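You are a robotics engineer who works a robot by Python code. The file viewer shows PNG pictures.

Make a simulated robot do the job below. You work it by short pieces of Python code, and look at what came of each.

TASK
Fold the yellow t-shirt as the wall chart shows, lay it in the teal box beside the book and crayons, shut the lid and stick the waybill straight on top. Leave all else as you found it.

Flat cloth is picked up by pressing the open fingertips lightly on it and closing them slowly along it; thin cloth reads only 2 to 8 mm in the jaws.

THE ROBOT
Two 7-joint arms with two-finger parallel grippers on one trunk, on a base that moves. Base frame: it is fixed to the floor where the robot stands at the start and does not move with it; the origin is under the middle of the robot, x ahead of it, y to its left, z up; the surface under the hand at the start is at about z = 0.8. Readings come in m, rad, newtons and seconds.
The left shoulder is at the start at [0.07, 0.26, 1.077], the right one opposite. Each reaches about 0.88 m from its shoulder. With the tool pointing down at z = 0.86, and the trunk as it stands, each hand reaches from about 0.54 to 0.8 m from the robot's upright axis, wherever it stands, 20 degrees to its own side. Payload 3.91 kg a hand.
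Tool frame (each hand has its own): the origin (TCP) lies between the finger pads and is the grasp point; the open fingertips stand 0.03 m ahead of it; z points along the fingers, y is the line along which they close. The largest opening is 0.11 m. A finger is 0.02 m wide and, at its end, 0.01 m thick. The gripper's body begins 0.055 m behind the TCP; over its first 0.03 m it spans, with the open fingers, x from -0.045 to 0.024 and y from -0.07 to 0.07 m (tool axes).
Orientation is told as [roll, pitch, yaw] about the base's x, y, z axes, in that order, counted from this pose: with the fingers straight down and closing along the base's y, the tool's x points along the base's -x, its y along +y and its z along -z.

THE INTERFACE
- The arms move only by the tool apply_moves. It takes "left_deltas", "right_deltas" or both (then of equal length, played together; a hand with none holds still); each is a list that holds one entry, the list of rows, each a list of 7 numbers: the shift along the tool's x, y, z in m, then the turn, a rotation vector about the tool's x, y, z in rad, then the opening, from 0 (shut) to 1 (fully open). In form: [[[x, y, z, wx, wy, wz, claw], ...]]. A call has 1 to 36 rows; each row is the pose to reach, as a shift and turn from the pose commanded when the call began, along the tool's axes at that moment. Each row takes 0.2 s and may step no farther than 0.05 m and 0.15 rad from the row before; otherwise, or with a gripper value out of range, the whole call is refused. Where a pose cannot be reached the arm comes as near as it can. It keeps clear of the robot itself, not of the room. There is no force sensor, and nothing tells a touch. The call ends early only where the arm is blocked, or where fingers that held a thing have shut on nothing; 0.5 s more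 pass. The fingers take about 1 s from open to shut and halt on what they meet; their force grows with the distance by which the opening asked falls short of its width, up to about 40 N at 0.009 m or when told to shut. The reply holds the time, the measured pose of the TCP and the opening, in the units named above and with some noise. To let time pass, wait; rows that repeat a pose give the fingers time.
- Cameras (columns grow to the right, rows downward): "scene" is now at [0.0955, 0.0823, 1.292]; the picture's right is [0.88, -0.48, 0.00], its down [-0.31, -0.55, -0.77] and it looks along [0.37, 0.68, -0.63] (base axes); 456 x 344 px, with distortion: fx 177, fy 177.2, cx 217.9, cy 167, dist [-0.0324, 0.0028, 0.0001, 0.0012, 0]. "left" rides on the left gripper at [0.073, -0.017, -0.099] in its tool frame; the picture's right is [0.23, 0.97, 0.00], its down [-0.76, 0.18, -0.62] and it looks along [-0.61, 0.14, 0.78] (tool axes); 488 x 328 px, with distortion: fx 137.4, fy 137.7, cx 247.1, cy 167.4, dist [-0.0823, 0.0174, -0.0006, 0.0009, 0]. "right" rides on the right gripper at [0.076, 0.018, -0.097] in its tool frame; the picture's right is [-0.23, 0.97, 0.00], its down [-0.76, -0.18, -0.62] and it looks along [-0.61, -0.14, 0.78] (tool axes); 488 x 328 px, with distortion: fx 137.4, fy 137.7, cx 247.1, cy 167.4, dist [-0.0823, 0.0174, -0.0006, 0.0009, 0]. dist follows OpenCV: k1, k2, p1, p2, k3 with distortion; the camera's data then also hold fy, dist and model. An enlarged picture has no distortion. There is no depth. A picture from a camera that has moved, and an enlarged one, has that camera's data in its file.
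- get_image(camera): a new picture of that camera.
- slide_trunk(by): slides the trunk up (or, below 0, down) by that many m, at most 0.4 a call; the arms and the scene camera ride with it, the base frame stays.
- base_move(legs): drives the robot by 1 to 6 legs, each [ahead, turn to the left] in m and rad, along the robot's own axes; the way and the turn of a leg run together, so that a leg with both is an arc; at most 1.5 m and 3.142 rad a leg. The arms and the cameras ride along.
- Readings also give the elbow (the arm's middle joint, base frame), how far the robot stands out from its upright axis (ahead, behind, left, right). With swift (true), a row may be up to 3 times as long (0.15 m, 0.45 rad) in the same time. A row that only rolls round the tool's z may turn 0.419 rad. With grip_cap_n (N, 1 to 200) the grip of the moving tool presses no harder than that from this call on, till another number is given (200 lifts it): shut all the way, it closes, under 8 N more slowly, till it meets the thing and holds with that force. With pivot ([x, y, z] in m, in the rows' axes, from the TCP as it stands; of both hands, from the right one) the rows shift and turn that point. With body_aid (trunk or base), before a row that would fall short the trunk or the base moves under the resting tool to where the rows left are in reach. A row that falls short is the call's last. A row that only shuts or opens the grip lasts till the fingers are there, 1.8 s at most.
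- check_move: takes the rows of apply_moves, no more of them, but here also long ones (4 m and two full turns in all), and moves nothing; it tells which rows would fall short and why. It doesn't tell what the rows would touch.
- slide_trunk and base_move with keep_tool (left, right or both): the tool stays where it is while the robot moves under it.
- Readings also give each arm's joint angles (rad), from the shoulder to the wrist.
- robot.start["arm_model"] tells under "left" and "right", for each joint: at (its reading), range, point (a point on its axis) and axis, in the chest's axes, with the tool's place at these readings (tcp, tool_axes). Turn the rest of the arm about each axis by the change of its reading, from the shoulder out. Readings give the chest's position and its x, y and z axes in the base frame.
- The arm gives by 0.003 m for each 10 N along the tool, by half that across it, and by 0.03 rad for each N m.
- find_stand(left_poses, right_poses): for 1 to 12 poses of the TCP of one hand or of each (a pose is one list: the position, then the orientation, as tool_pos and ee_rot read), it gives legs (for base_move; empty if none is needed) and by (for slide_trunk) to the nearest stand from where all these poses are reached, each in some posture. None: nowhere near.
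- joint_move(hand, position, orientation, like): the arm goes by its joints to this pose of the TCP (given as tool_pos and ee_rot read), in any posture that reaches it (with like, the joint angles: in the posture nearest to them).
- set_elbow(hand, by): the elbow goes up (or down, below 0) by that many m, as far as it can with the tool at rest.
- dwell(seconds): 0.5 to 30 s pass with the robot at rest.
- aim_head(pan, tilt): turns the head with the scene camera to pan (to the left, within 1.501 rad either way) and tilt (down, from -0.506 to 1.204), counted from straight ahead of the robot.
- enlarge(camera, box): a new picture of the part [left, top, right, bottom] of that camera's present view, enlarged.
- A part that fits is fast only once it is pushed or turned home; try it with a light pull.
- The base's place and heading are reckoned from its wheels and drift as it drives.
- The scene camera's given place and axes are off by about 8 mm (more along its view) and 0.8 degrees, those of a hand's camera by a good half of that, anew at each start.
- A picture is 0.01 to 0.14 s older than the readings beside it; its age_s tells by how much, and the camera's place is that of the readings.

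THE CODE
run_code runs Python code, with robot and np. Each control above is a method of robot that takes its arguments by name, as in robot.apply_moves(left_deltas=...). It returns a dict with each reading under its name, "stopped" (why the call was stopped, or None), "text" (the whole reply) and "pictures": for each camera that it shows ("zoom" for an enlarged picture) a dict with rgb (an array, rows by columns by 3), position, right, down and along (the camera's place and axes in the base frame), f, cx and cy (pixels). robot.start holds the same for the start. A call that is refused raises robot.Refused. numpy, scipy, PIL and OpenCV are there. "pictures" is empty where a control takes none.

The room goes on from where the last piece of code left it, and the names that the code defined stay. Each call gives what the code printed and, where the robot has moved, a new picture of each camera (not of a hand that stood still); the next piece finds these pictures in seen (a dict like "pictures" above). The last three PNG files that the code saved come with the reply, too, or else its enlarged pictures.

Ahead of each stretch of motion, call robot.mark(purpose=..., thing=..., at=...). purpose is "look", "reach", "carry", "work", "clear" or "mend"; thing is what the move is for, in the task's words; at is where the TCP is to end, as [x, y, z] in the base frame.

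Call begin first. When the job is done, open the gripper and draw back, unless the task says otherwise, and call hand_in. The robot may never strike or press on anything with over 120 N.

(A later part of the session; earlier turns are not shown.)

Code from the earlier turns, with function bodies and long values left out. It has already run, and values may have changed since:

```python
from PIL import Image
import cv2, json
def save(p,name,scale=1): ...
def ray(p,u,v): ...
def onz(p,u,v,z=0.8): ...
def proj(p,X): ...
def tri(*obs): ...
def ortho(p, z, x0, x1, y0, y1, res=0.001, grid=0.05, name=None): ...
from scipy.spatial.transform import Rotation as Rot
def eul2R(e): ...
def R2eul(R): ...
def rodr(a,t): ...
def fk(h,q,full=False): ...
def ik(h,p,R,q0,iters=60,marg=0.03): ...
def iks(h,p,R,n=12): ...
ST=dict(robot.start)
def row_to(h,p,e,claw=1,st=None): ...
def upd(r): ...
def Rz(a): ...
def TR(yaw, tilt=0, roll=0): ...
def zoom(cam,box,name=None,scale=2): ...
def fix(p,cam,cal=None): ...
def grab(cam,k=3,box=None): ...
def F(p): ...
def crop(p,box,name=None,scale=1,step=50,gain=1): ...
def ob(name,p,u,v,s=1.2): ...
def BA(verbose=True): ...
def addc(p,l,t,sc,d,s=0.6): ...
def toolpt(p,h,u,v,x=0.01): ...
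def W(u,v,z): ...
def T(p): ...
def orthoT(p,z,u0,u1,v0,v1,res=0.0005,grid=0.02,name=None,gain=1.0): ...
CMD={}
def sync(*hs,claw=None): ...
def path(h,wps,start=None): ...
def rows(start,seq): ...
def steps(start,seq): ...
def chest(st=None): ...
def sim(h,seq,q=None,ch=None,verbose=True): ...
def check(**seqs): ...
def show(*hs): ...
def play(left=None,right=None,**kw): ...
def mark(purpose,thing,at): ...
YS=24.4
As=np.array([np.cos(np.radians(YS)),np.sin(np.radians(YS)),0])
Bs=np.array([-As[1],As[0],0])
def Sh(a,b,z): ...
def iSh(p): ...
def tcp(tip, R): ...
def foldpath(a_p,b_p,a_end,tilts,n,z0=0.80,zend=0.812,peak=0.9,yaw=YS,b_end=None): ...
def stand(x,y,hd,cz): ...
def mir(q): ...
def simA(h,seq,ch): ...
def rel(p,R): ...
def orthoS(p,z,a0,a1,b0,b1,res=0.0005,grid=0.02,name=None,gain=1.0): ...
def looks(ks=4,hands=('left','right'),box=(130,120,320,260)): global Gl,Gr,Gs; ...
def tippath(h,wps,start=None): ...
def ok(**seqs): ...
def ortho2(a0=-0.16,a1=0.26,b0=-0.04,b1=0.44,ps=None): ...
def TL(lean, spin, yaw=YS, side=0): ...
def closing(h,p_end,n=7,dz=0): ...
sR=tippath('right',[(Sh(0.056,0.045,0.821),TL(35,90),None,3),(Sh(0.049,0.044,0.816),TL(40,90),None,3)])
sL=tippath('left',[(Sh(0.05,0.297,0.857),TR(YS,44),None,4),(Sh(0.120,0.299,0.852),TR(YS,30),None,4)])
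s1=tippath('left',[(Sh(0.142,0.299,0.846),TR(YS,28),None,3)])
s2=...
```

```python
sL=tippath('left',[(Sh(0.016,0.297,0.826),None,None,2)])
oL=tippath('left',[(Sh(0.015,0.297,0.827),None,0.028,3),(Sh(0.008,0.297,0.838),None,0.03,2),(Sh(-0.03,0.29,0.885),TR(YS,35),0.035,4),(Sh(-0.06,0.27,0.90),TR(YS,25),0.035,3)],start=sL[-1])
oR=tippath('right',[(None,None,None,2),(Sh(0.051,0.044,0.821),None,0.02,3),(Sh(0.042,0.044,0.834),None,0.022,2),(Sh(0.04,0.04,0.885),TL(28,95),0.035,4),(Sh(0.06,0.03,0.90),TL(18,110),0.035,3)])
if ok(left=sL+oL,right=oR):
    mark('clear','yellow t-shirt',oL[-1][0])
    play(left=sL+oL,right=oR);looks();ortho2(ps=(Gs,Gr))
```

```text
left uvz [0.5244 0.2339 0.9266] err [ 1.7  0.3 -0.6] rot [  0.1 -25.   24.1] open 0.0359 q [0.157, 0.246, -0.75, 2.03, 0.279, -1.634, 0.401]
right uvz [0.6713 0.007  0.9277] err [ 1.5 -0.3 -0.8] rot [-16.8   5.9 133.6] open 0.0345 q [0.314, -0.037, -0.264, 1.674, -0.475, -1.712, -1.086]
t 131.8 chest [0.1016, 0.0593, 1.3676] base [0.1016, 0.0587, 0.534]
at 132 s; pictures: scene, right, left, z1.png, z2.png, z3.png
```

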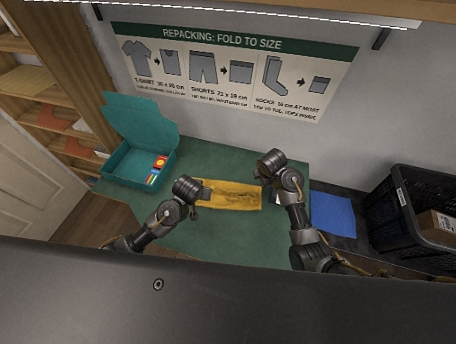

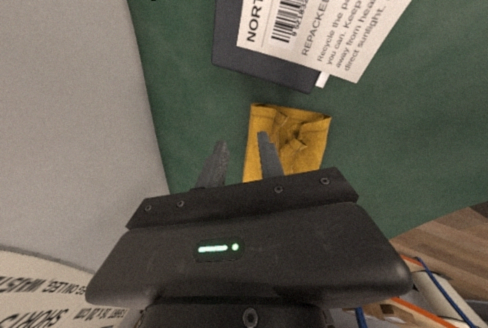

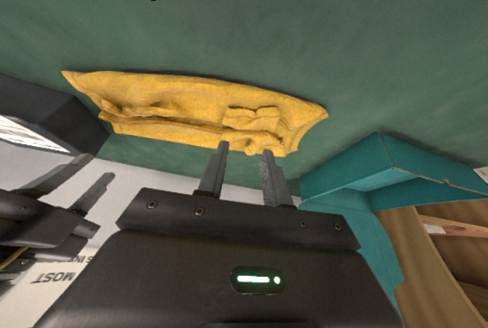

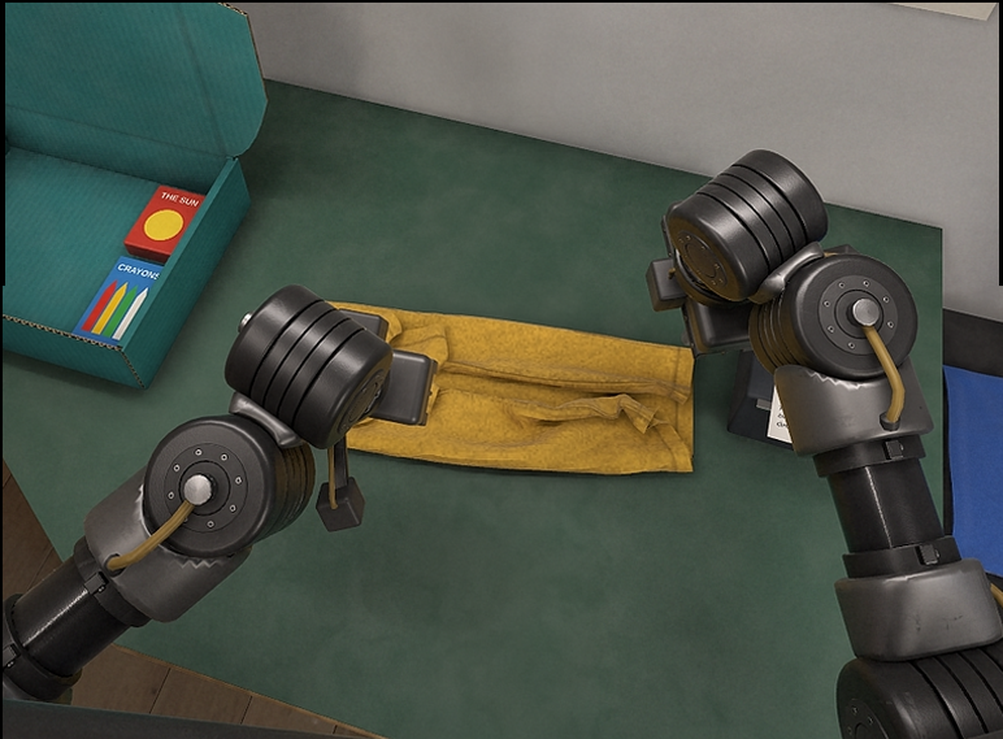

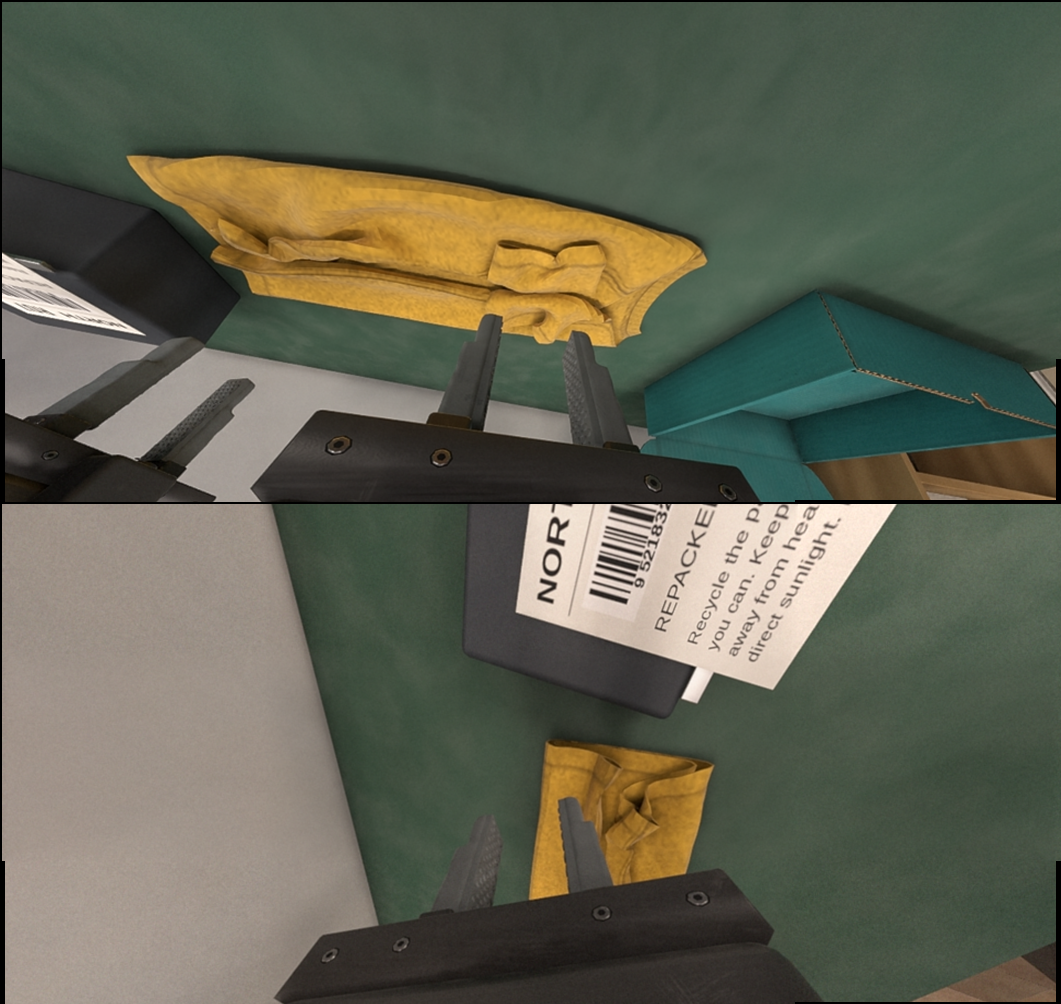

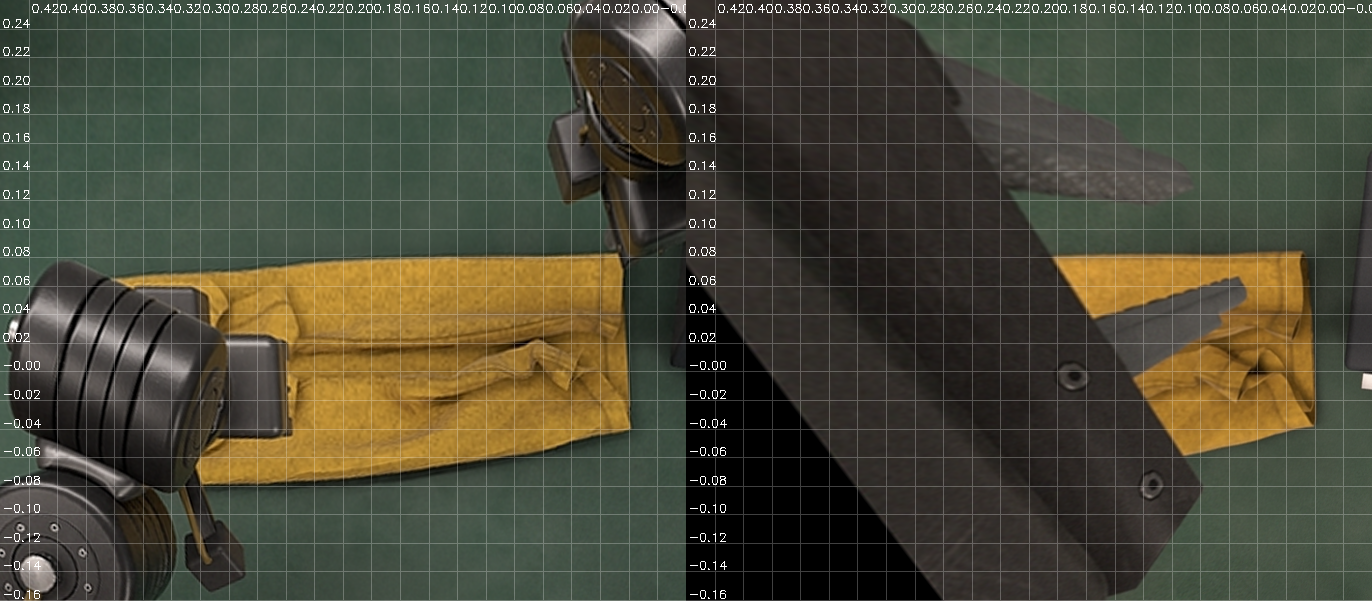

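```python
def RA(deg,ax=None): return Rot.from_rotvec((As if ax is None else ax)*np.radians(deg)).as_matrix()
def near(phi=0,t=20): return RA(-phi)@TR(YS,t)          # phi>0: hand leans toward +b
def far(phi=0,t=4): return RA(-phi)@TL(-t,180)
print(near(20,0)[:,2]@Bs)
def virt(p,R,dh,shift=np.zeros(3)):
    "pose as it would be for the arms if the base had turned by dh and moved by shift"
    b=np.r_[ST['robot x, y, heading'][:2],0];Rr=Rz(-np.radians(dh));return b+Rr@(p-b-shift),Rr@R
def vcheck(dh,shift=np.zeros(3),pre=8,**seqs):
    out={}
    for h,s in seqs.items():
        v=[virt(p,R,dh,shift)+(c,) for p,R,c in s]
        out[h]=path(h,[(v[0][0]+[0,0,0.02],v[0][1],None,pre)])+v
    n=max(len(s) for s in out.values());idx=np.unique(np.linspace(0,n-1,min(n,36)).round().astype(int))
    t=robot.check_move(**{h+'_deltas':[rows(CMD[h],[s[min(i,len(s)-1)] for i in idx])] for h,s in out.items()})['text']
    import re
    return re.sub(r'; (another|with body_aid|the last pose|no clear)[^)]*','',t)
def P(tip,R,w=0.0): return (tcp(tip,R),R,w/0.11)
H0=np.degrees(ST['robot x, y, heading'][2])
for hd in(10,15,20,25):
  for t1,t2 in((20,4),(28,0)):
    L=[P(Sh(-0.022,0.04,0.805),near(0,t1),0.03),P(Sh(-0.024,0.10,0.865),near(5,t1)),P(Sh(-0.026,0.19,0.945),near(10,t1+8))]
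    R_=[P(Sh(0.063,0.04,0.805),far(0,t2),0.03),P(Sh(0.061,0.10,0.865),far(5,t2-4)),P(Sh(0.059,0.19,0.945),far(10,t2-8))]
    print(hd,t1,t2,vcheck(hd-H0,left=L,right=R_))
```

```text
-0.34202014332566866
10 20 4 right hand would fall short: row 8, 9, 10, 11 (row 8: the arm would meet the robot's body; short by 0.028 m and 0.209 rad)
10 28 0 right hand would fall short: row 8, 9, 10, 11 (row 8: the arm would meet the robot's body; short by 0.026 m and 0.192 rad)
15 20 4 right hand would fall short: row 9, 10, 11 (row 9: the arm would meet the robot's body; short by 0.015 m and 0.0 rad)
15 28 0 right hand would fall short: row 10, 11 (row 10: the arm would meet the robot's body; short by 0.064 m and 0.105 rad)
20 20 4 right hand would fall short: row 11 (row 11: the arm would meet the robot's body; short by 0.112 m and 0.122 rad)
20 28 0 right hand would fall short: row 11 (row 11: the arm would meet the robot's body; short by 0.092 m and 0.105 rad)
25 20 4 right hand would fall short: row 11 (row 11: the arm would meet the robot's body; short by 0.05 m and 0.035 rad)
25 28 0 right hand would fall short: row 11 (row 11: the arm would meet the robot's body; short by 0.031 m and 0.035 rad)
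at 132 s; pictures: scene
```

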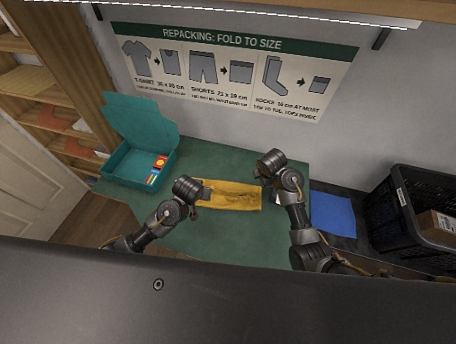

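```python
def seg(a,ph,Rf,t):
    if ph=='start': return [P(Sh(a,0.04,0.84),Rf(0,t),0.03),P(Sh(a,0.04,0.805),Rf(0,t),0.03)]
    if ph=='top': return [P(Sh(a,0.2,0.945),Rf(0,t+(8 if Rf is near else -8)))]
    if ph=='end': return [P(Sh(a,0.33,0.87),Rf(10,t)),P(Sh(a,0.375,0.83),Rf(20,t))]
    if ph=='mid': return [P(Sh(a,0.215,0.84),Rf(0,t),0.03),P(Sh(a,0.215,0.803),Rf(0,t),0.03)]
for ph,hds in(('start',range(10,41,5)),('top',range(20,61,5)),('end',range(40,76,5)),('mid',range(25,61,5))):
    for who in('Rfar','Lfar'):
        s=''
        for hd in hds:
            N=seg(-0.022 if ph!='mid' else -0.05,ph,near,20);Fr=seg(0.063,ph,far,4)
            t=vcheck(hd-H0,left=N,right=Fr) if who=='Rfar' else vcheck(hd-H0,left=Fr,right=N)
            s+=' %d:%s'%(hd,'ok' if 'every' in t else ('L' if 'left hand' in t else '')+('R' if 'right hand' in t else ''))
        print(ph,who,s)
print(t)
```

```text
start Rfar  10:R 15:LR 20:LR 25:ok 30:L 35:L 40:L
start Lfar  10:ok 15:LR 20:LR 25:L 30:L 35:L 40:L
top Rfar  20:R 25:R 30:LR 35:ok 40:ok 45:LR 50:LR 55:LR 60:LR
top Lfar  20:LR 25:LR 30:LR 35:LR 40:LR 45:LR 50:LR 55:LR 60:LR
end Rfar  40:LR 45:LR 50:LR 55:LR 60:LR 65:LR 70:L 75:LR
end Lfar  40:R 45:LR 50:LR 55:LR 60:LR 65:L 70:LR 75:LR
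mid Rfar  25:R 30:R 35:ok 40:ok 45:ok 50:ok 55:ok 60:L
mid Lfar  25:R 30:LR 35:LR 40:LR 45:LR 50:LR 55:LR 60:LR
left hand would fall short: row 4, 6, 7, 8, 9, 10 (row 4: the arm would meet the other arm; short by 0.045 m and 0.332 rad)
right hand would fall short: row 4 (row 4: the arm would meet the other arm; short by 0.009 m and 0.175 rad)
at 132 s; pictures: scene
```

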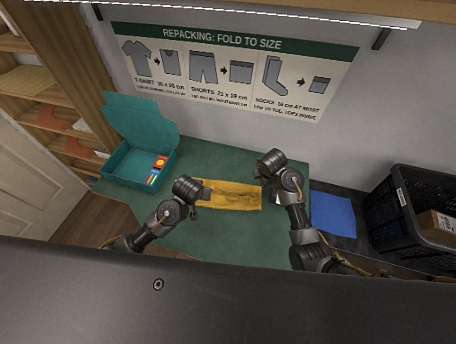

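```python
def half(t_top,t_end=8,lean_end=22,spin=0,t0=4,peak=0.945):
    f=lambda phi,t: RA(-phi)@TL(t,spin)
    return [P(Sh(0.027,0.04,0.84),f(0,t0+4),0.03),P(Sh(0.027,0.04,0.803),f(0,t0),0.03),P(Sh(0.025,0.085,0.85),f(4,t0+4)),P(Sh(0.022,0.135,0.90),f(8,t_top*.8)),P(Sh(0.018,0.205,peak),f(14,t_top)),P(Sh(0.014,0.275,0.915),f(20,t_top)),P(Sh(0.012,0.335,0.865),f(22,t_top*.8)),P(Sh(0.01,0.385,0.83),f(lean_end,t_end))]
Rpark=[P(W(0.50,-0.22,0.93),TL(30,110),0.035)]
for hd in(15,20,25):
    for tt in(10,18,25):
        print('L',hd,tt,vcheck(hd-H0,left=half(tt),right=Rpark))
Lpark=[P(W(0.35,0.50,0.95),TR(45,35),0.035)]
for hd in(50,55,60):
    for tt in(10,18,25):
        print('R',hd,tt,vcheck(hd-H0,right=half(tt,spin=0),left=Lpark))
```

```text
L 15 10 every row is in reach
L 15 18 every row is in reach
L 15 25 every row is in reach
L 20 10 left hand would fall short: row 8, 9, 10, 11, 13, 14, 15, 16 (row 8: the arm would meet the robot's body; short by 0.023 m and 0.052 rad)
L 20 18 left hand would fall short: row 8, 9, 10, 11, 13, 14, 15, 16 (row 8: the arm would meet the robot's body; short by 0.023 m and 0.052 rad)
L 20 25 left hand would fall short: row 8, 9, 10, 11, 14 (row 8: the arm would meet the robot's body; short by 0.023 m and 0.052 rad)
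L 25 10 left hand would fall short: row 7, 8, 9, 10, 11, 12, 13, 14, 15, 16 (row 7: the arm would meet the robot's body; short by 0.028 m and 0.035 rad)
L 25 18 left hand would fall short: row 7, 8, 9, 10, 11, 12, 14, 15, 16 (row 7: the arm would meet the robot's body; short by 0.028 m and 0.035 rad)
L 25 25 left hand would fall short: row 7, 8, 9, 10, 11, 12, 14 (row 7: the arm would meet the robot's body; short by 0.028 m and 0.035 rad)
R 50 10 right hand would fall short: row 4, 5, 6, 7, 8, 9, 10, 11, 12, 13, 14, 15, 16 (row 4: the arm would meet the robot's body; short by 0.003 m and 0.035 rad)
R 50 18 right hand would fall short: row 4, 5, 6, 7, 8, 9, 10, 11, 12, 13, 14, 15, 16 (row 4: the arm would meet the robot's body; short by 0.003 m and 0.035 rad)
R 50 25 right hand would fall short: row 4, 5, 6, 7, 8, 9, 10, 11, 12, 13, 14, 15, 16 (row 4: the arm would meet the robot's body; short by 0.003 m and 0.035 rad)
R 55 10 right hand would fall short: row 4, 5, 6, 7, 8, 9, 10, 11, 12, 13, 14, 15, 16 (row 4: the arm would meet the robot's body; short by 0.009 m and 0.105 rad)
R 55 18 right hand would fall short: row 4, 5, 6, 7, 8, 9, 10, 11, 12, 13, 14, 15, 16 (row 4: the arm would meet the robot's body; short by 0.009 m and 0.105 rad)
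R 55 25 right hand would fall short: row 4, 5, 6, 7, 8, 9, 10, 11, 12, 13, 14, 15, 16 (row 4: the arm would meet the robot's body; short by 0.009 m and 0.105 rad)
R 60 10 right hand would fall short: row 4, 5, 6, 7, 8, 9, 10, 11, 12, 13, 14, 15, 16 (row 4: the arm would meet the robot's body; short by 0.017 m and 0.157 rad)
R 60 18 right hand would fall short: row 4, 5, 6, 7, 8, 9, 10, 11, 12, 13, 14, 15, 16 (row 4: the arm would meet the robot's body; short by 0.017 m and 0.157 rad)
R 60 25 right hand would fall short: row 4, 5, 6, 7, 8, 9, 10, 11, 12, 13, 14, 15, 16 (row 4: the arm would meet the robot's body; short by 0.017 m and 0.157 rad)
at 132 s; pictures: scene
```

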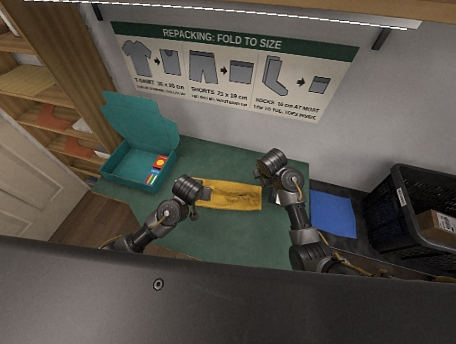

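```python
def drive(legs,**kw):
    r=upd(robot.base_move(legs=[[float(a),float(np.radians(b))] for a,b in legs],**kw))
    return r
def resync():
    # readings once the trunk has stopped swaying; pictures move nothing
    r=robot.get_image(camera='scene')
    if 'left_tool_pos' in r: upd(r)
    sync()
mark('reach','yellow t-shirt',Sh(0.027,0.04,0.87))
old={h:CMD[h] for h in CMD};b0=np.array(ST['robot x, y, heading'])
r=drive([(0,-17.5)]);print(r['stopped'],ST['robot x, y, heading'],ST['chest position'],ST['chest axes'])
def carry_cmd(old,b0,dz=0):
    b1=np.array(ST['robot x, y, heading']);Rr=Rz(b1[2]-b0[2])
    for h,(p,R,c) in old.items(): CMD[h]=(np.r_[b1[:2],dz]+Rr@(p-np.r_[b0[:2],0]),Rr@R,c)
carry_cmd(old,b0);show()
f=lambda phi,t: RA(-phi)@TR(YS,t)
sL=tippath('left',[(Sh(0.025,0.038,0.85),f(0,8),0.032,7)])
sR=tippath('right',[(W(0.56,-0.25,0.93),TL(28,115,yaw=8),0.035,7)])
if ok(left=sL,right=sR):
    play(left=sL,right=sR);looks(hands=('left',),box=(100,120,290,260));ortho2(a0=-0.12,a1=0.14,ps=(Gs,Gl))
```

```text
None [0.1026, 0.0579, 0.222] [0.1014, 0.0587, 1.3676] [[0.9758, 0.2187, -0.0001], [-0.2187, 0.9758, 0.0004], [0.0002, -0.0004, 1.0]]
left uvz [0.5683 0.0978 0.9263] err [ 0.   0.7 -0.9] rot [  0.1 -25.    6.2] open 0.0359 q [0.155, 0.246, -0.75, 2.03, 0.279, -1.632, 0.403]
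right uvz [ 0.6388 -0.1626  0.9272] err [ 0.   0.7 -1.3] rot [-16.9   6.  115.6] open 0.0345 q [0.314, -0.033, -0.271, 1.674, -0.473, -1.709, -1.077]
t 133.6 chest [0.1014, 0.0587, 1.3676] base [0.1026, 0.0579, 0.222]
left uvz [0.6388 0.0131 0.8792] err [-0.4  0.9 -0.5] rot [ 0.1 -8.  24.1] open 0.0328 q [0.394, -0.112, -0.63, 1.393, 0.342, -1.691, 0.494]
right uvz [ 0.546  -0.2466  0.955 ] err [-0.2  0.8 -1.5] rot [-25.6  11.3 120.3] open 0.0345 q [-0.003, -0.005, -0.009, 2.138, -0.532, -1.663, -1.4]
t 135.5 chest [0.1011, 0.059, 1.3676] base [0.1026, 0.0579, 0.222]
at 136 s; pictures: scene, right, left, z1.png, z2.png, z3.png
```

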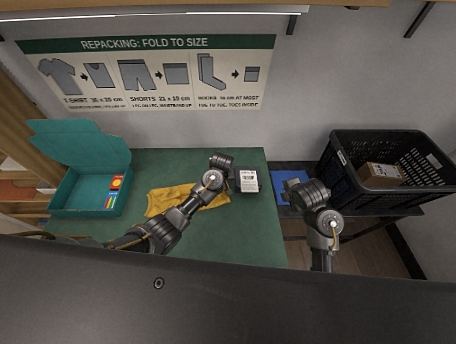

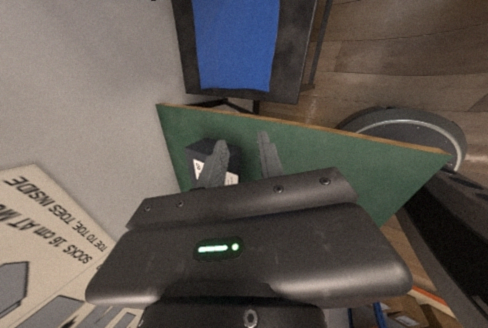

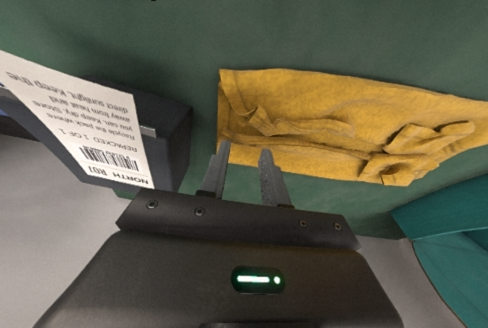

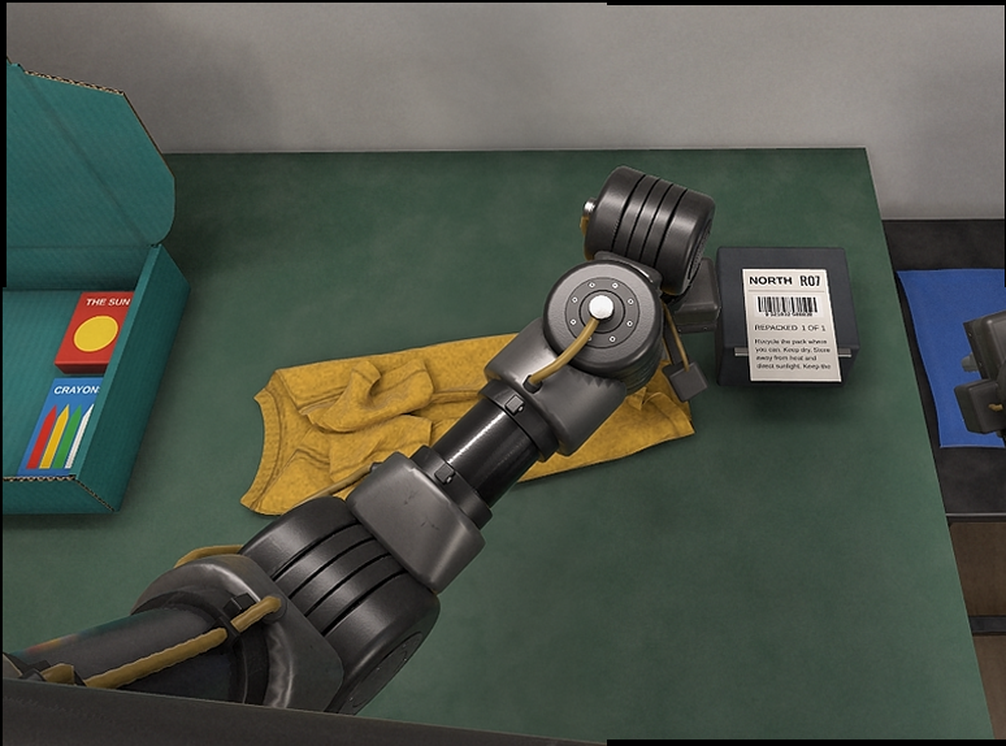

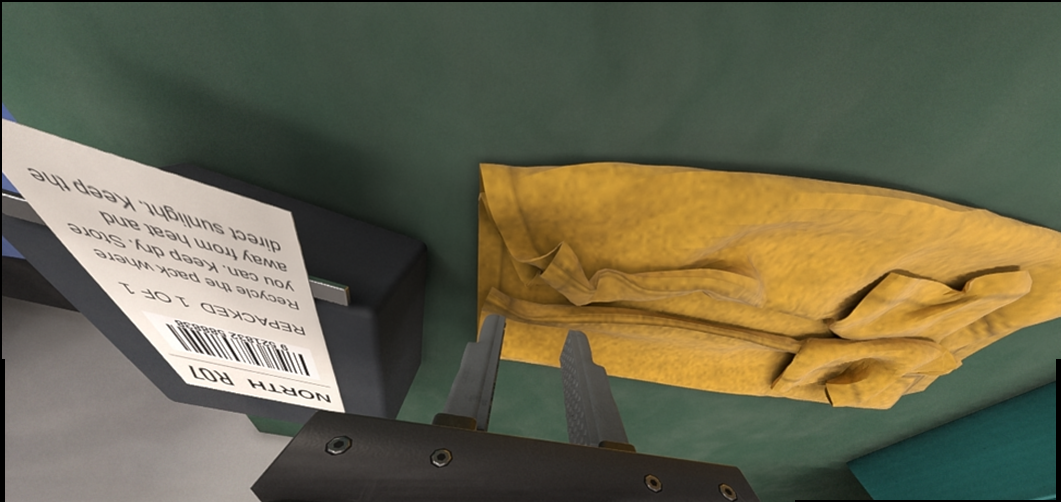

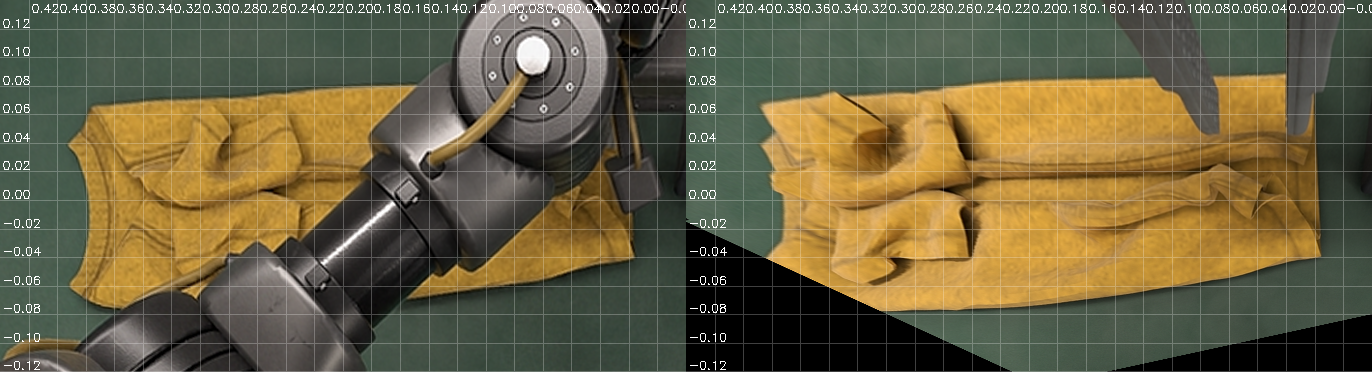

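```python
Rh=f(-3,4);pH=tcp(Sh(0.023,0.041,0.802),Rh)
sL=path('left',[(pH+[0,0,0.01],Rh,0.034,3),(pH,Rh,0.034,2)])
if ok(left=sL) and play(left=sL):
    a=grab('left',3,(150,60,350,230));save(a,'z1.png',1.5)
```

```text
left uvz [0.6389 0.014  0.8346] err [-0.2  0.4  2.2] rot [ 2.8 -4.3 23.9] open 0.0328 q [0.412, -0.161, -0.579, 1.187, 0.316, -1.6, 0.475]
t 137.0 chest [0.1004, 0.0591, 1.3677] base [0.1026, 0.0579, 0.222]
at 137 s; pictures: scene, left, z1.png
```

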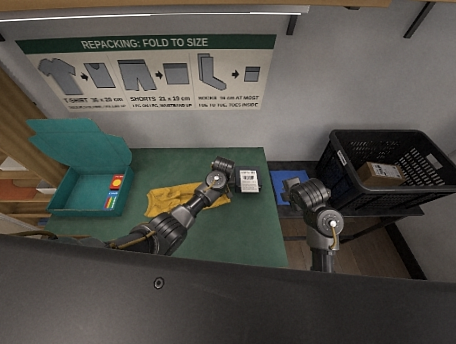

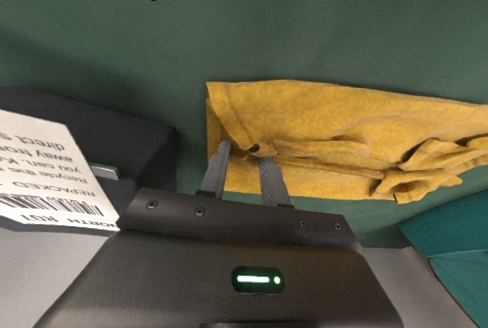

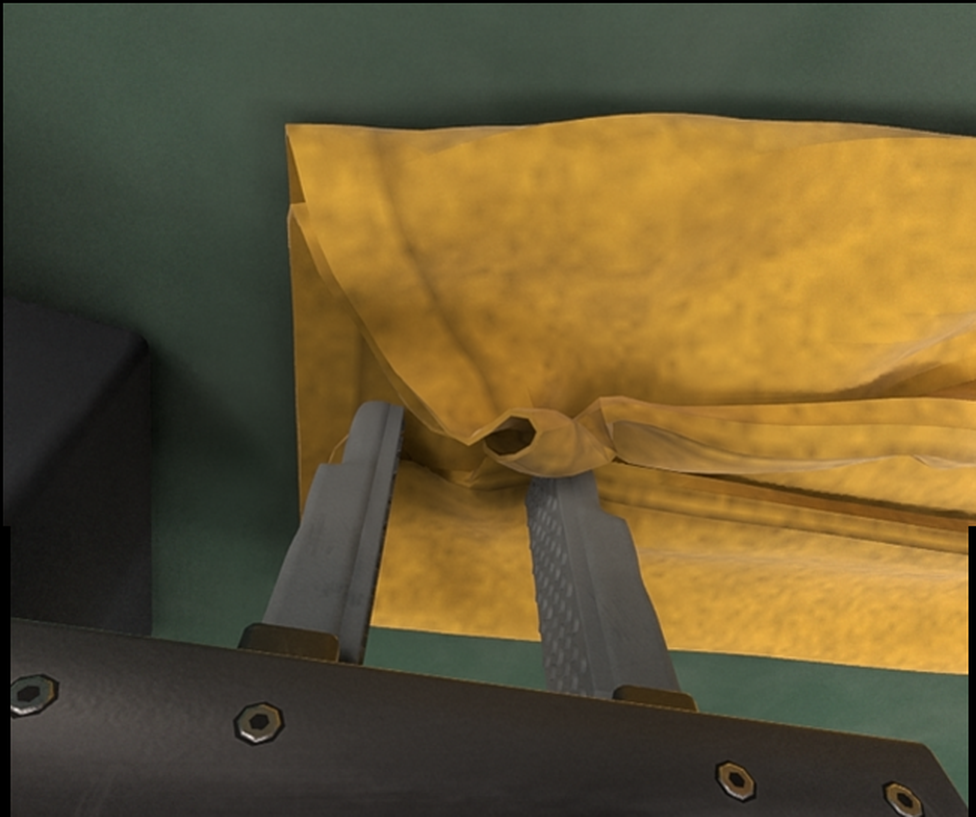

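```python
def ortho(p,z,x0,x1,y0,y1,res=0.001,grid=0.05,name=None):
    xs=np.arange(x1,x0,-res);ys=np.arange(y1,y0,-res)
    X,Y=np.meshgrid(xs,ys,indexing='ij')
    P_=np.stack([X.ravel(),Y.ravel(),np.full(X.size,z)],1)
    uv=proj(p,P_); dd=P_-p['position']; cosang=(dd@p['along'])/np.linalg.norm(dd,axis=1)
    uv[cosang<0.3]=-100
    uv=uv.reshape(*X.shape,2).astype(np.float32)
    im=cv2.remap(p['rgb'],uv[...,0],uv[...,1],cv2.INTER_CUBIC).copy();ov=im.copy()
    gx=np.arange(np.ceil(x0/grid),x1/grid);gy=np.arange(np.ceil(y0/grid),y1/grid);ev=1 if grid/res>=45 else 2
    for i in gx: r=int(round((x1-i*grid)/res));cv2.line(ov,(0,r),(im.shape[1],r),(255,255,255),1)
    for j in gy: c=int(round((y1-j*grid)/res));cv2.line(ov,(c,0),(c,im.shape[0]),(255,255,255),1)
    im=cv2.addWeighted(ov,0.22,im,0.78,0)
    for i in gx:
        if i%ev==0: r=int(round((x1-i*grid)/res));cv2.putText(im,'%g'%round(100*i*grid,1),(10,r+4),0,0.42,(255,255,255),1);cv2.line(im,(0,r),(8,r),(255,255,255),1)
    for j in gy:
        if j%ev==0: c=int(round((y1-j*grid)/res));t='%g'%round(100*j*grid,1);cv2.putText(im,t,(c-4*len(t),22),0,0.42,(255,255,255),1);cv2.line(im,(c,0),(c,8),(255,255,255),1)
    if name: Image.fromarray(im).save(name)
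    return im
orthoS(a,0.803,-0.06,0.1,-0.04,0.12,res=0.0002,grid=0.01,name='z1.png')
for t,ph in((4,-3),(8,-2),(11,-1)):
    Rh=f(ph,t);pH=tcp(Sh(0.024,0.021,0.8015),Rh)
    sL=path('left',[(CMD['left'][0]+[0,0,0.016],f(ph,t),0.034,2),(pH+[0,0,0.016],Rh,0.034,2),(pH,Rh,0.034,3)])
    print(t,ph,ok(left=sL+closing('left',pH)[:0]),sim('left',sL,verbose=False)[1])
```

```text
4 -3 True [ 0.5143 -0.1562 -0.4717  1.0391 -0.6344 -1.5393  1.324 ]
8 -2 True [ 0.4142 -0.17   -0.6395  1.1678  0.3129 -1.5324  0.5434]
11 -1 True [ 0.3917 -0.148  -0.6806  1.2137  0.3536 -1.4986  0.5395]
at 137 s; pictures: scene, z1.png
```

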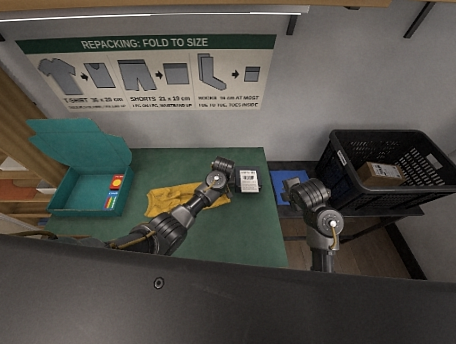

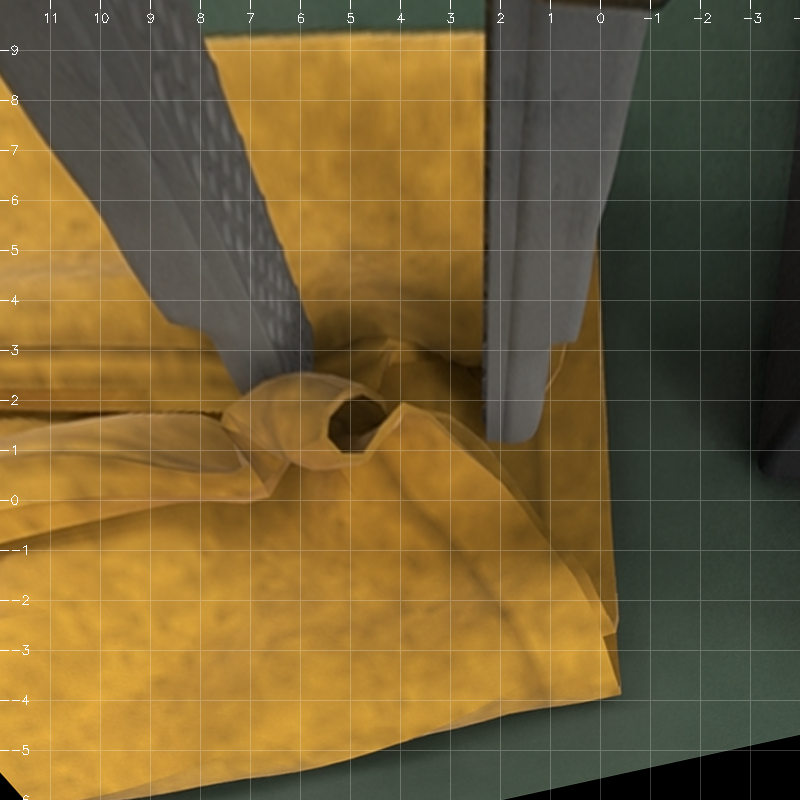

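```python
Rh=f(-2,8);pH=tcp(Sh(0.026,0.024,0.8022),Rh)
sL=path('left',[(CMD['left'][0]+[0,0,0.02],Rh,0.034,2),(pH+[0,0,0.02],Rh,0.034,2),(pH,Rh,0.034,3)])
mark('mend','yellow t-shirt',pH)
if ok(left=sL) and play(left=sL):
    a=grab('left',3,(150,60,350,230));save(a,'z1.png',1.3)
    mark('work','yellow t-shirt',pH)
    play(left=closing('left',pH+0.012*Bs))
    a=grab('left',3,(150,60,350,230));save(a,'z2.png',1.3)
```

```text
left uvz [ 0.6415 -0.0017  0.8342] err [-0.2  1.   1.2] rot [ 2. -8. 24.] open 0.0328 q [0.414, -0.154, -0.627, 1.19, 0.218, -1.545, 0.618]
t 139.2 chest [0.1005, 0.0594, 1.3678] base [0.1026, 0.0579, 0.222]
left uvz [0.6401 0.0076 0.8338] err [-0.4 -1.6  0.8] rot [ 2.  -8.3 23.9] open 0.0053 q [0.396, -0.133, -0.621, 1.227, 0.216, -1.552, 0.609]
t 141.6 chest [0.1008, 0.0588, 1.3677] base [0.1026, 0.0579, 0.222]
at 142 s; pictures: scene, left, z1.png, z2.png
```

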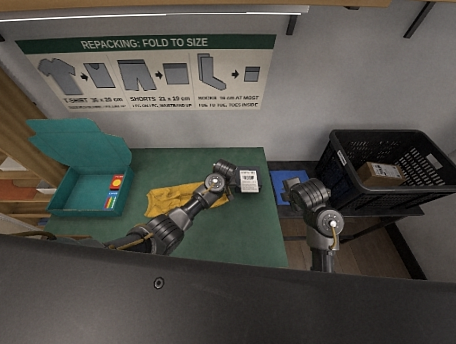

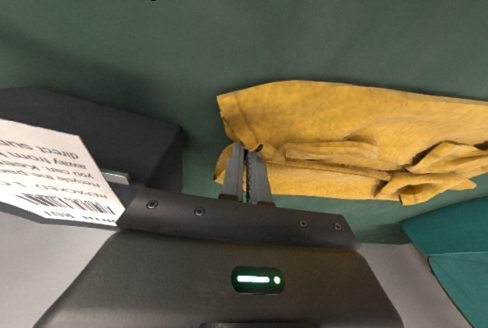

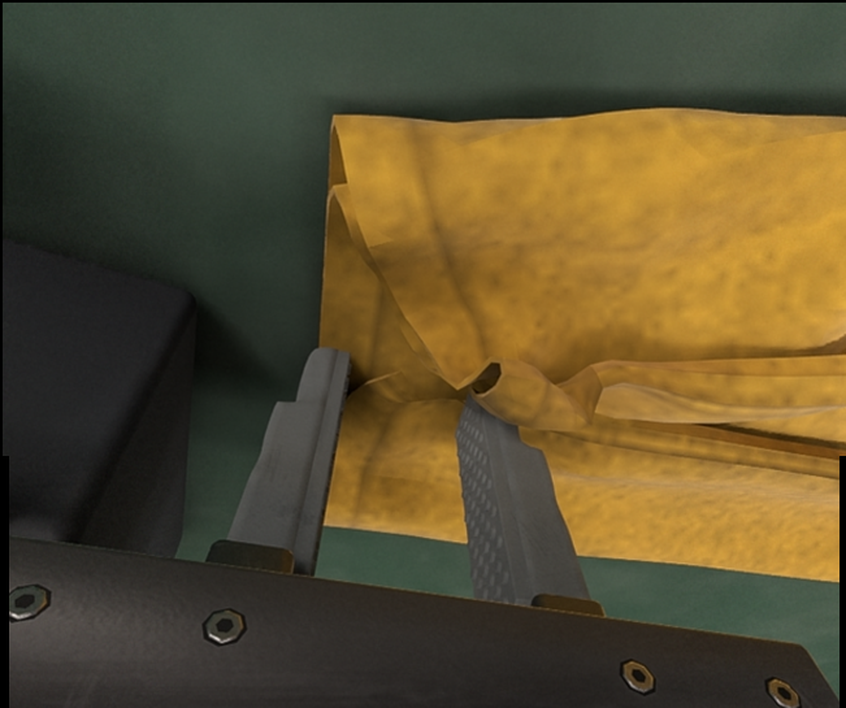

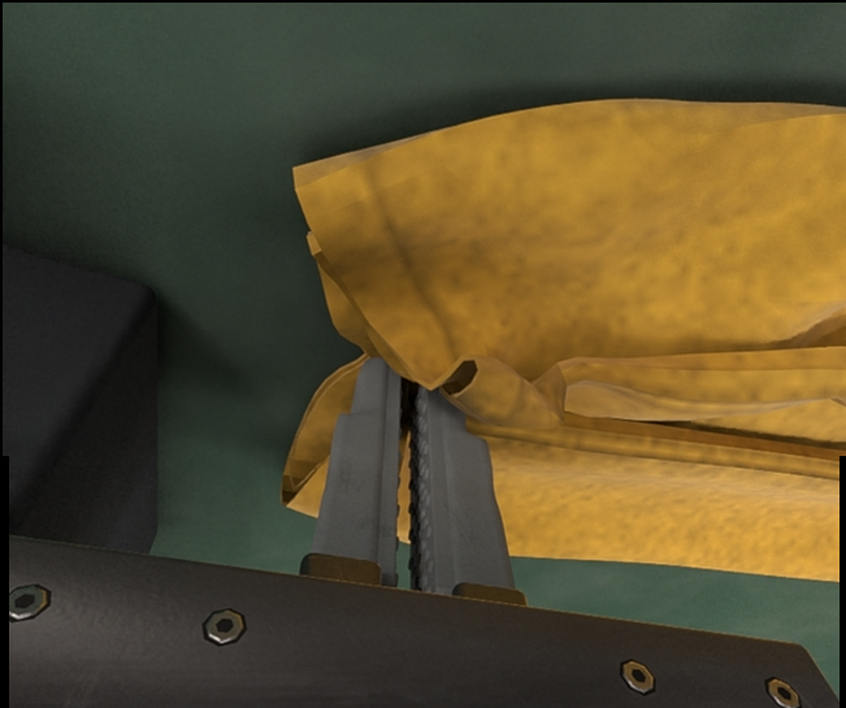

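```python
sL=tippath('left',[(Sh(0.025,0.075,0.845),f(4,9),None,3),(Sh(0.023,0.125,0.893),f(10,12),None,3),(Sh(0.02,0.195,0.922),f(19,13),None,3),(Sh(0.018,0.262,0.903),f(28,12),None,4)])
if ok(left=sL):
    mark('work','yellow t-shirt',Sh(0.015,0.345,0.865))
    play(left=sL);looks(hands=('left',),box=(100,120,290,260));ortho2(a0=-0.12,a1=0.14,b0=0.0,ps=(Gs,Gl))
```

```text
left uvz [0.6067 0.2491 0.928 ] err [ 0.6  1.2 -0.9] rot [-28.6 -10.8  30.1] open 0.0048 q [0.658, 0.967, -1.058, 1.895, -0.878, -0.374, 2.335]
t 146.7 chest [0.1014, 0.0591, 1.3675] base [0.1026, 0.0579, 0.222]
at 147 s; pictures: scene, left, z1.png, z2.png, z3.png
```

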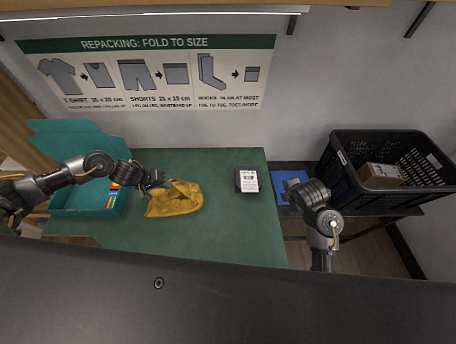

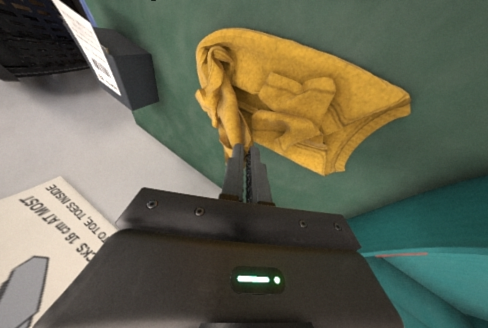

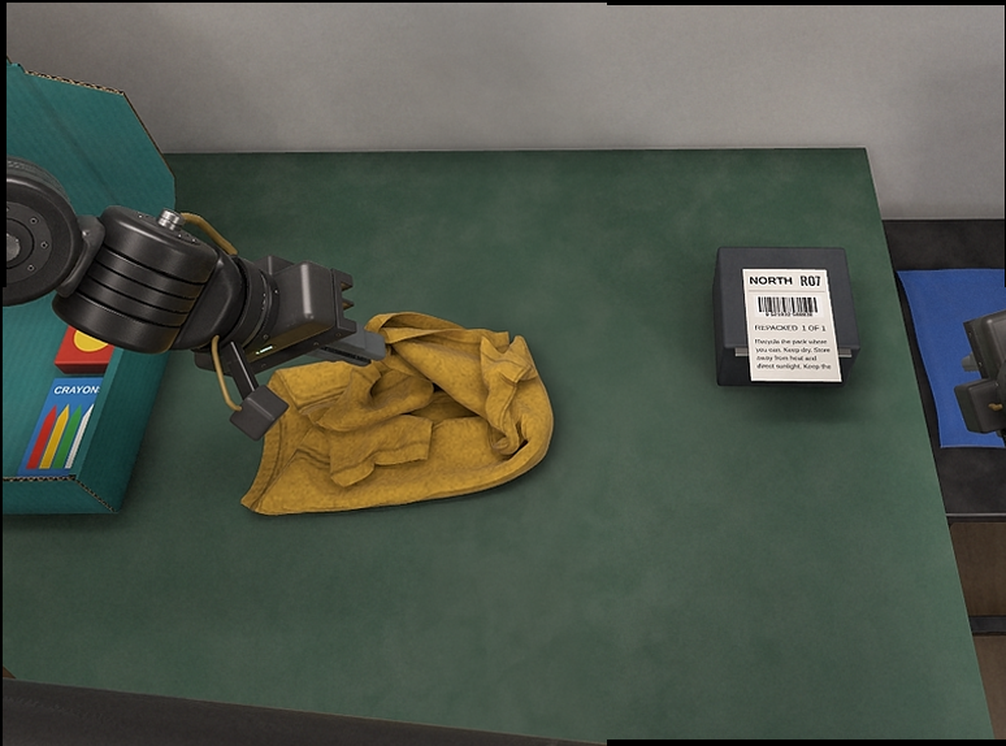

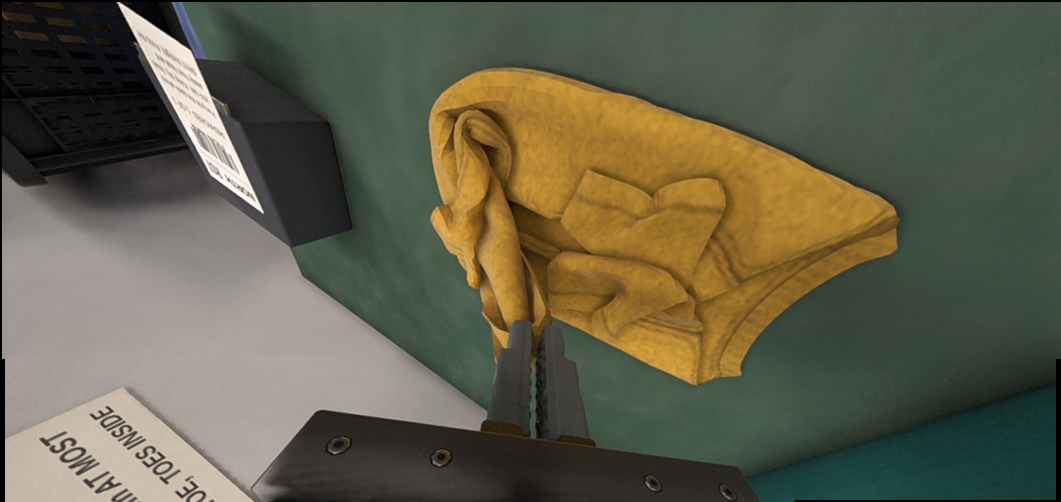

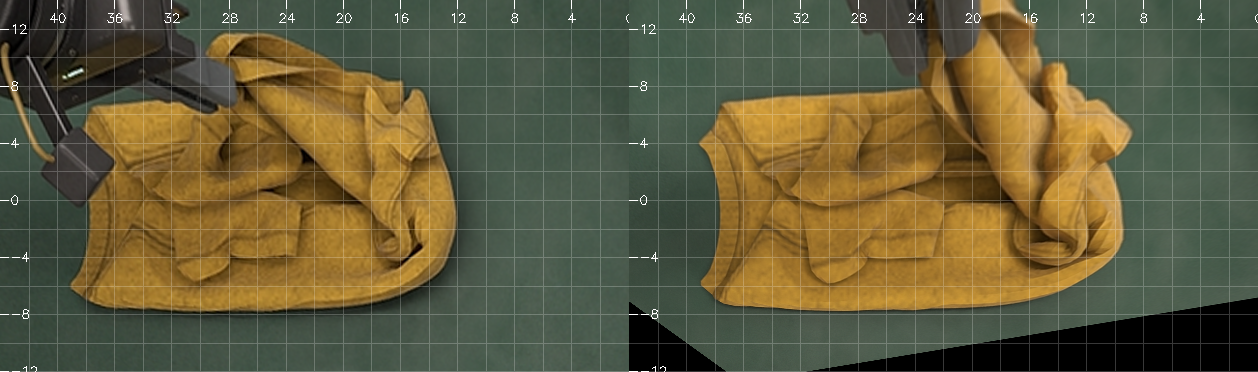

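```python
z=zoom('scene',[140,165,215,225],'z1.png',2.2);z=zoom('left',[175,15,305,180],'z2.png',2.5)
r=robot.get_image(camera='right')['pictures']['right'];save(r,'z3.png',2)
```

```text
at 147 s; pictures: z1.png, z2.png, z3.png
```

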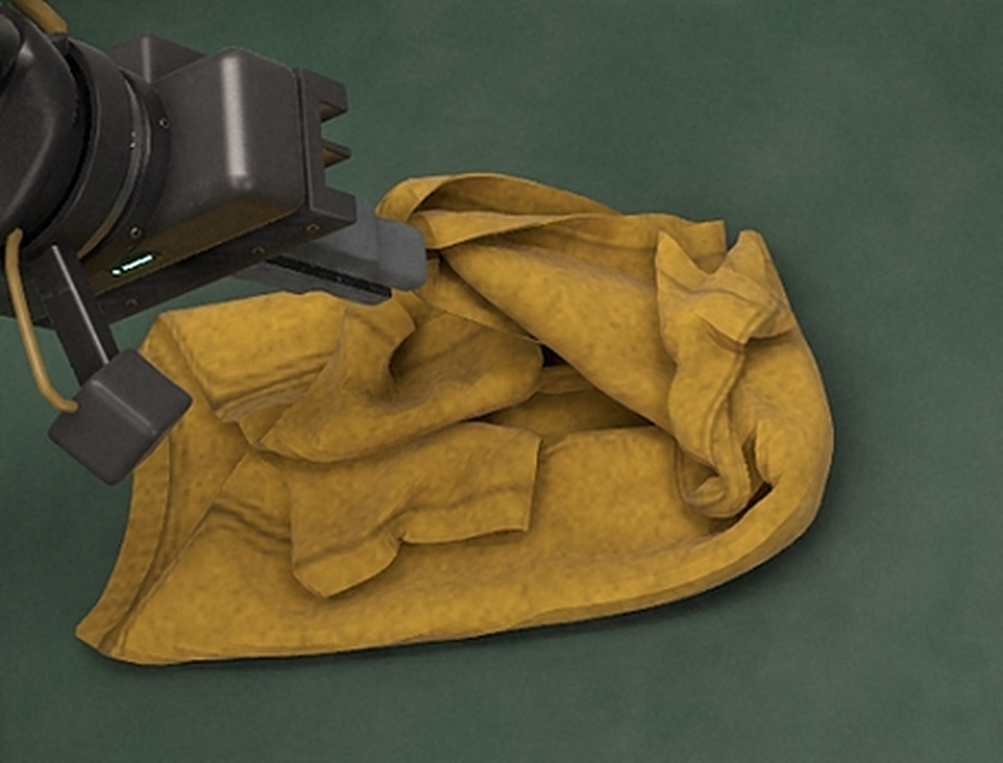

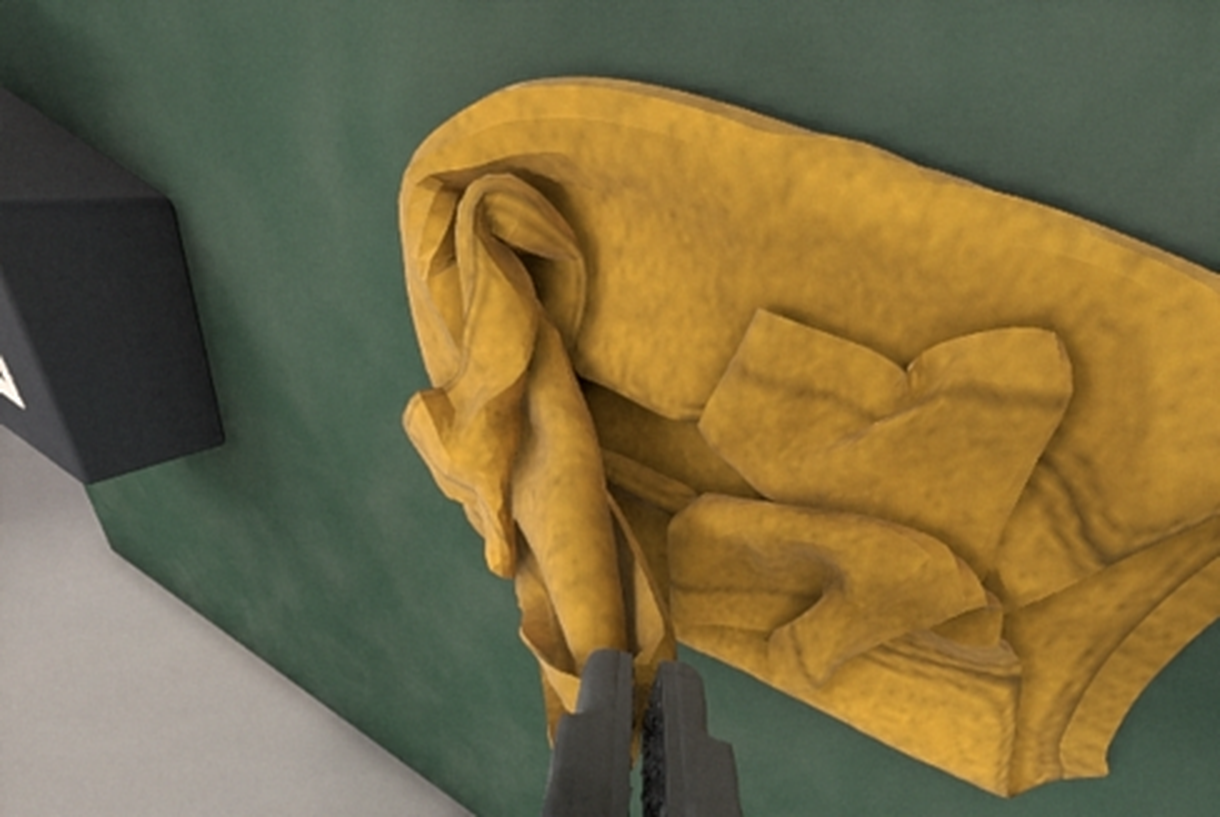

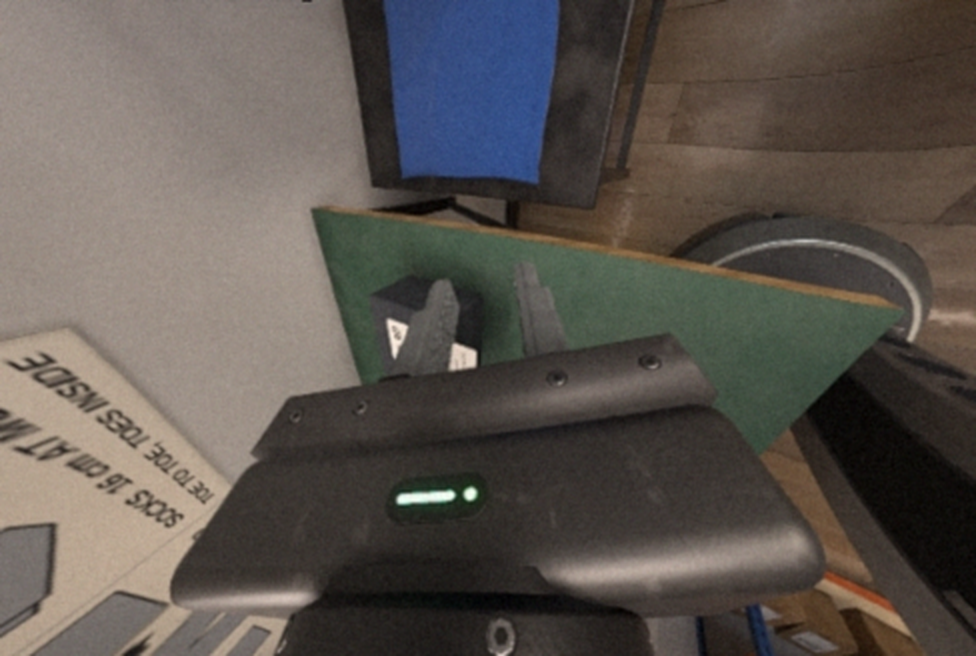

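```python
sL=tippath('left',[(Sh(0.024,0.195,0.925),f(19,13),None,3),(Sh(0.03,0.125,0.905),f(10,12),None,3),(Sh(0.033,0.06,0.865),f(4,11),None,4)])
if ok(left=sL):
    mark('mend','yellow t-shirt',Sh(0.03,0.03,0.84))
    play(left=sL);looks(hands=('left',),box=(100,120,290,260));ortho2(a0=-0.12,a1=0.14,b0=-0.02,ps=(Gs,Gl))
```

```text
left uvz [0.6429 0.0371 0.8935] err [-0.3  0.3 -0.9] rot [ -4.2 -10.8  25.1] open 0.0048 q [1.091, 0.19, -1.534, 1.377, -1.276, -0.614, 2.852]
t 149.4 chest [0.1016, 0.0587, 1.3685] base [0.1026, 0.0579, 0.222]
at 150 s; pictures: scene, left, z1.png, z2.png, z3.png
```

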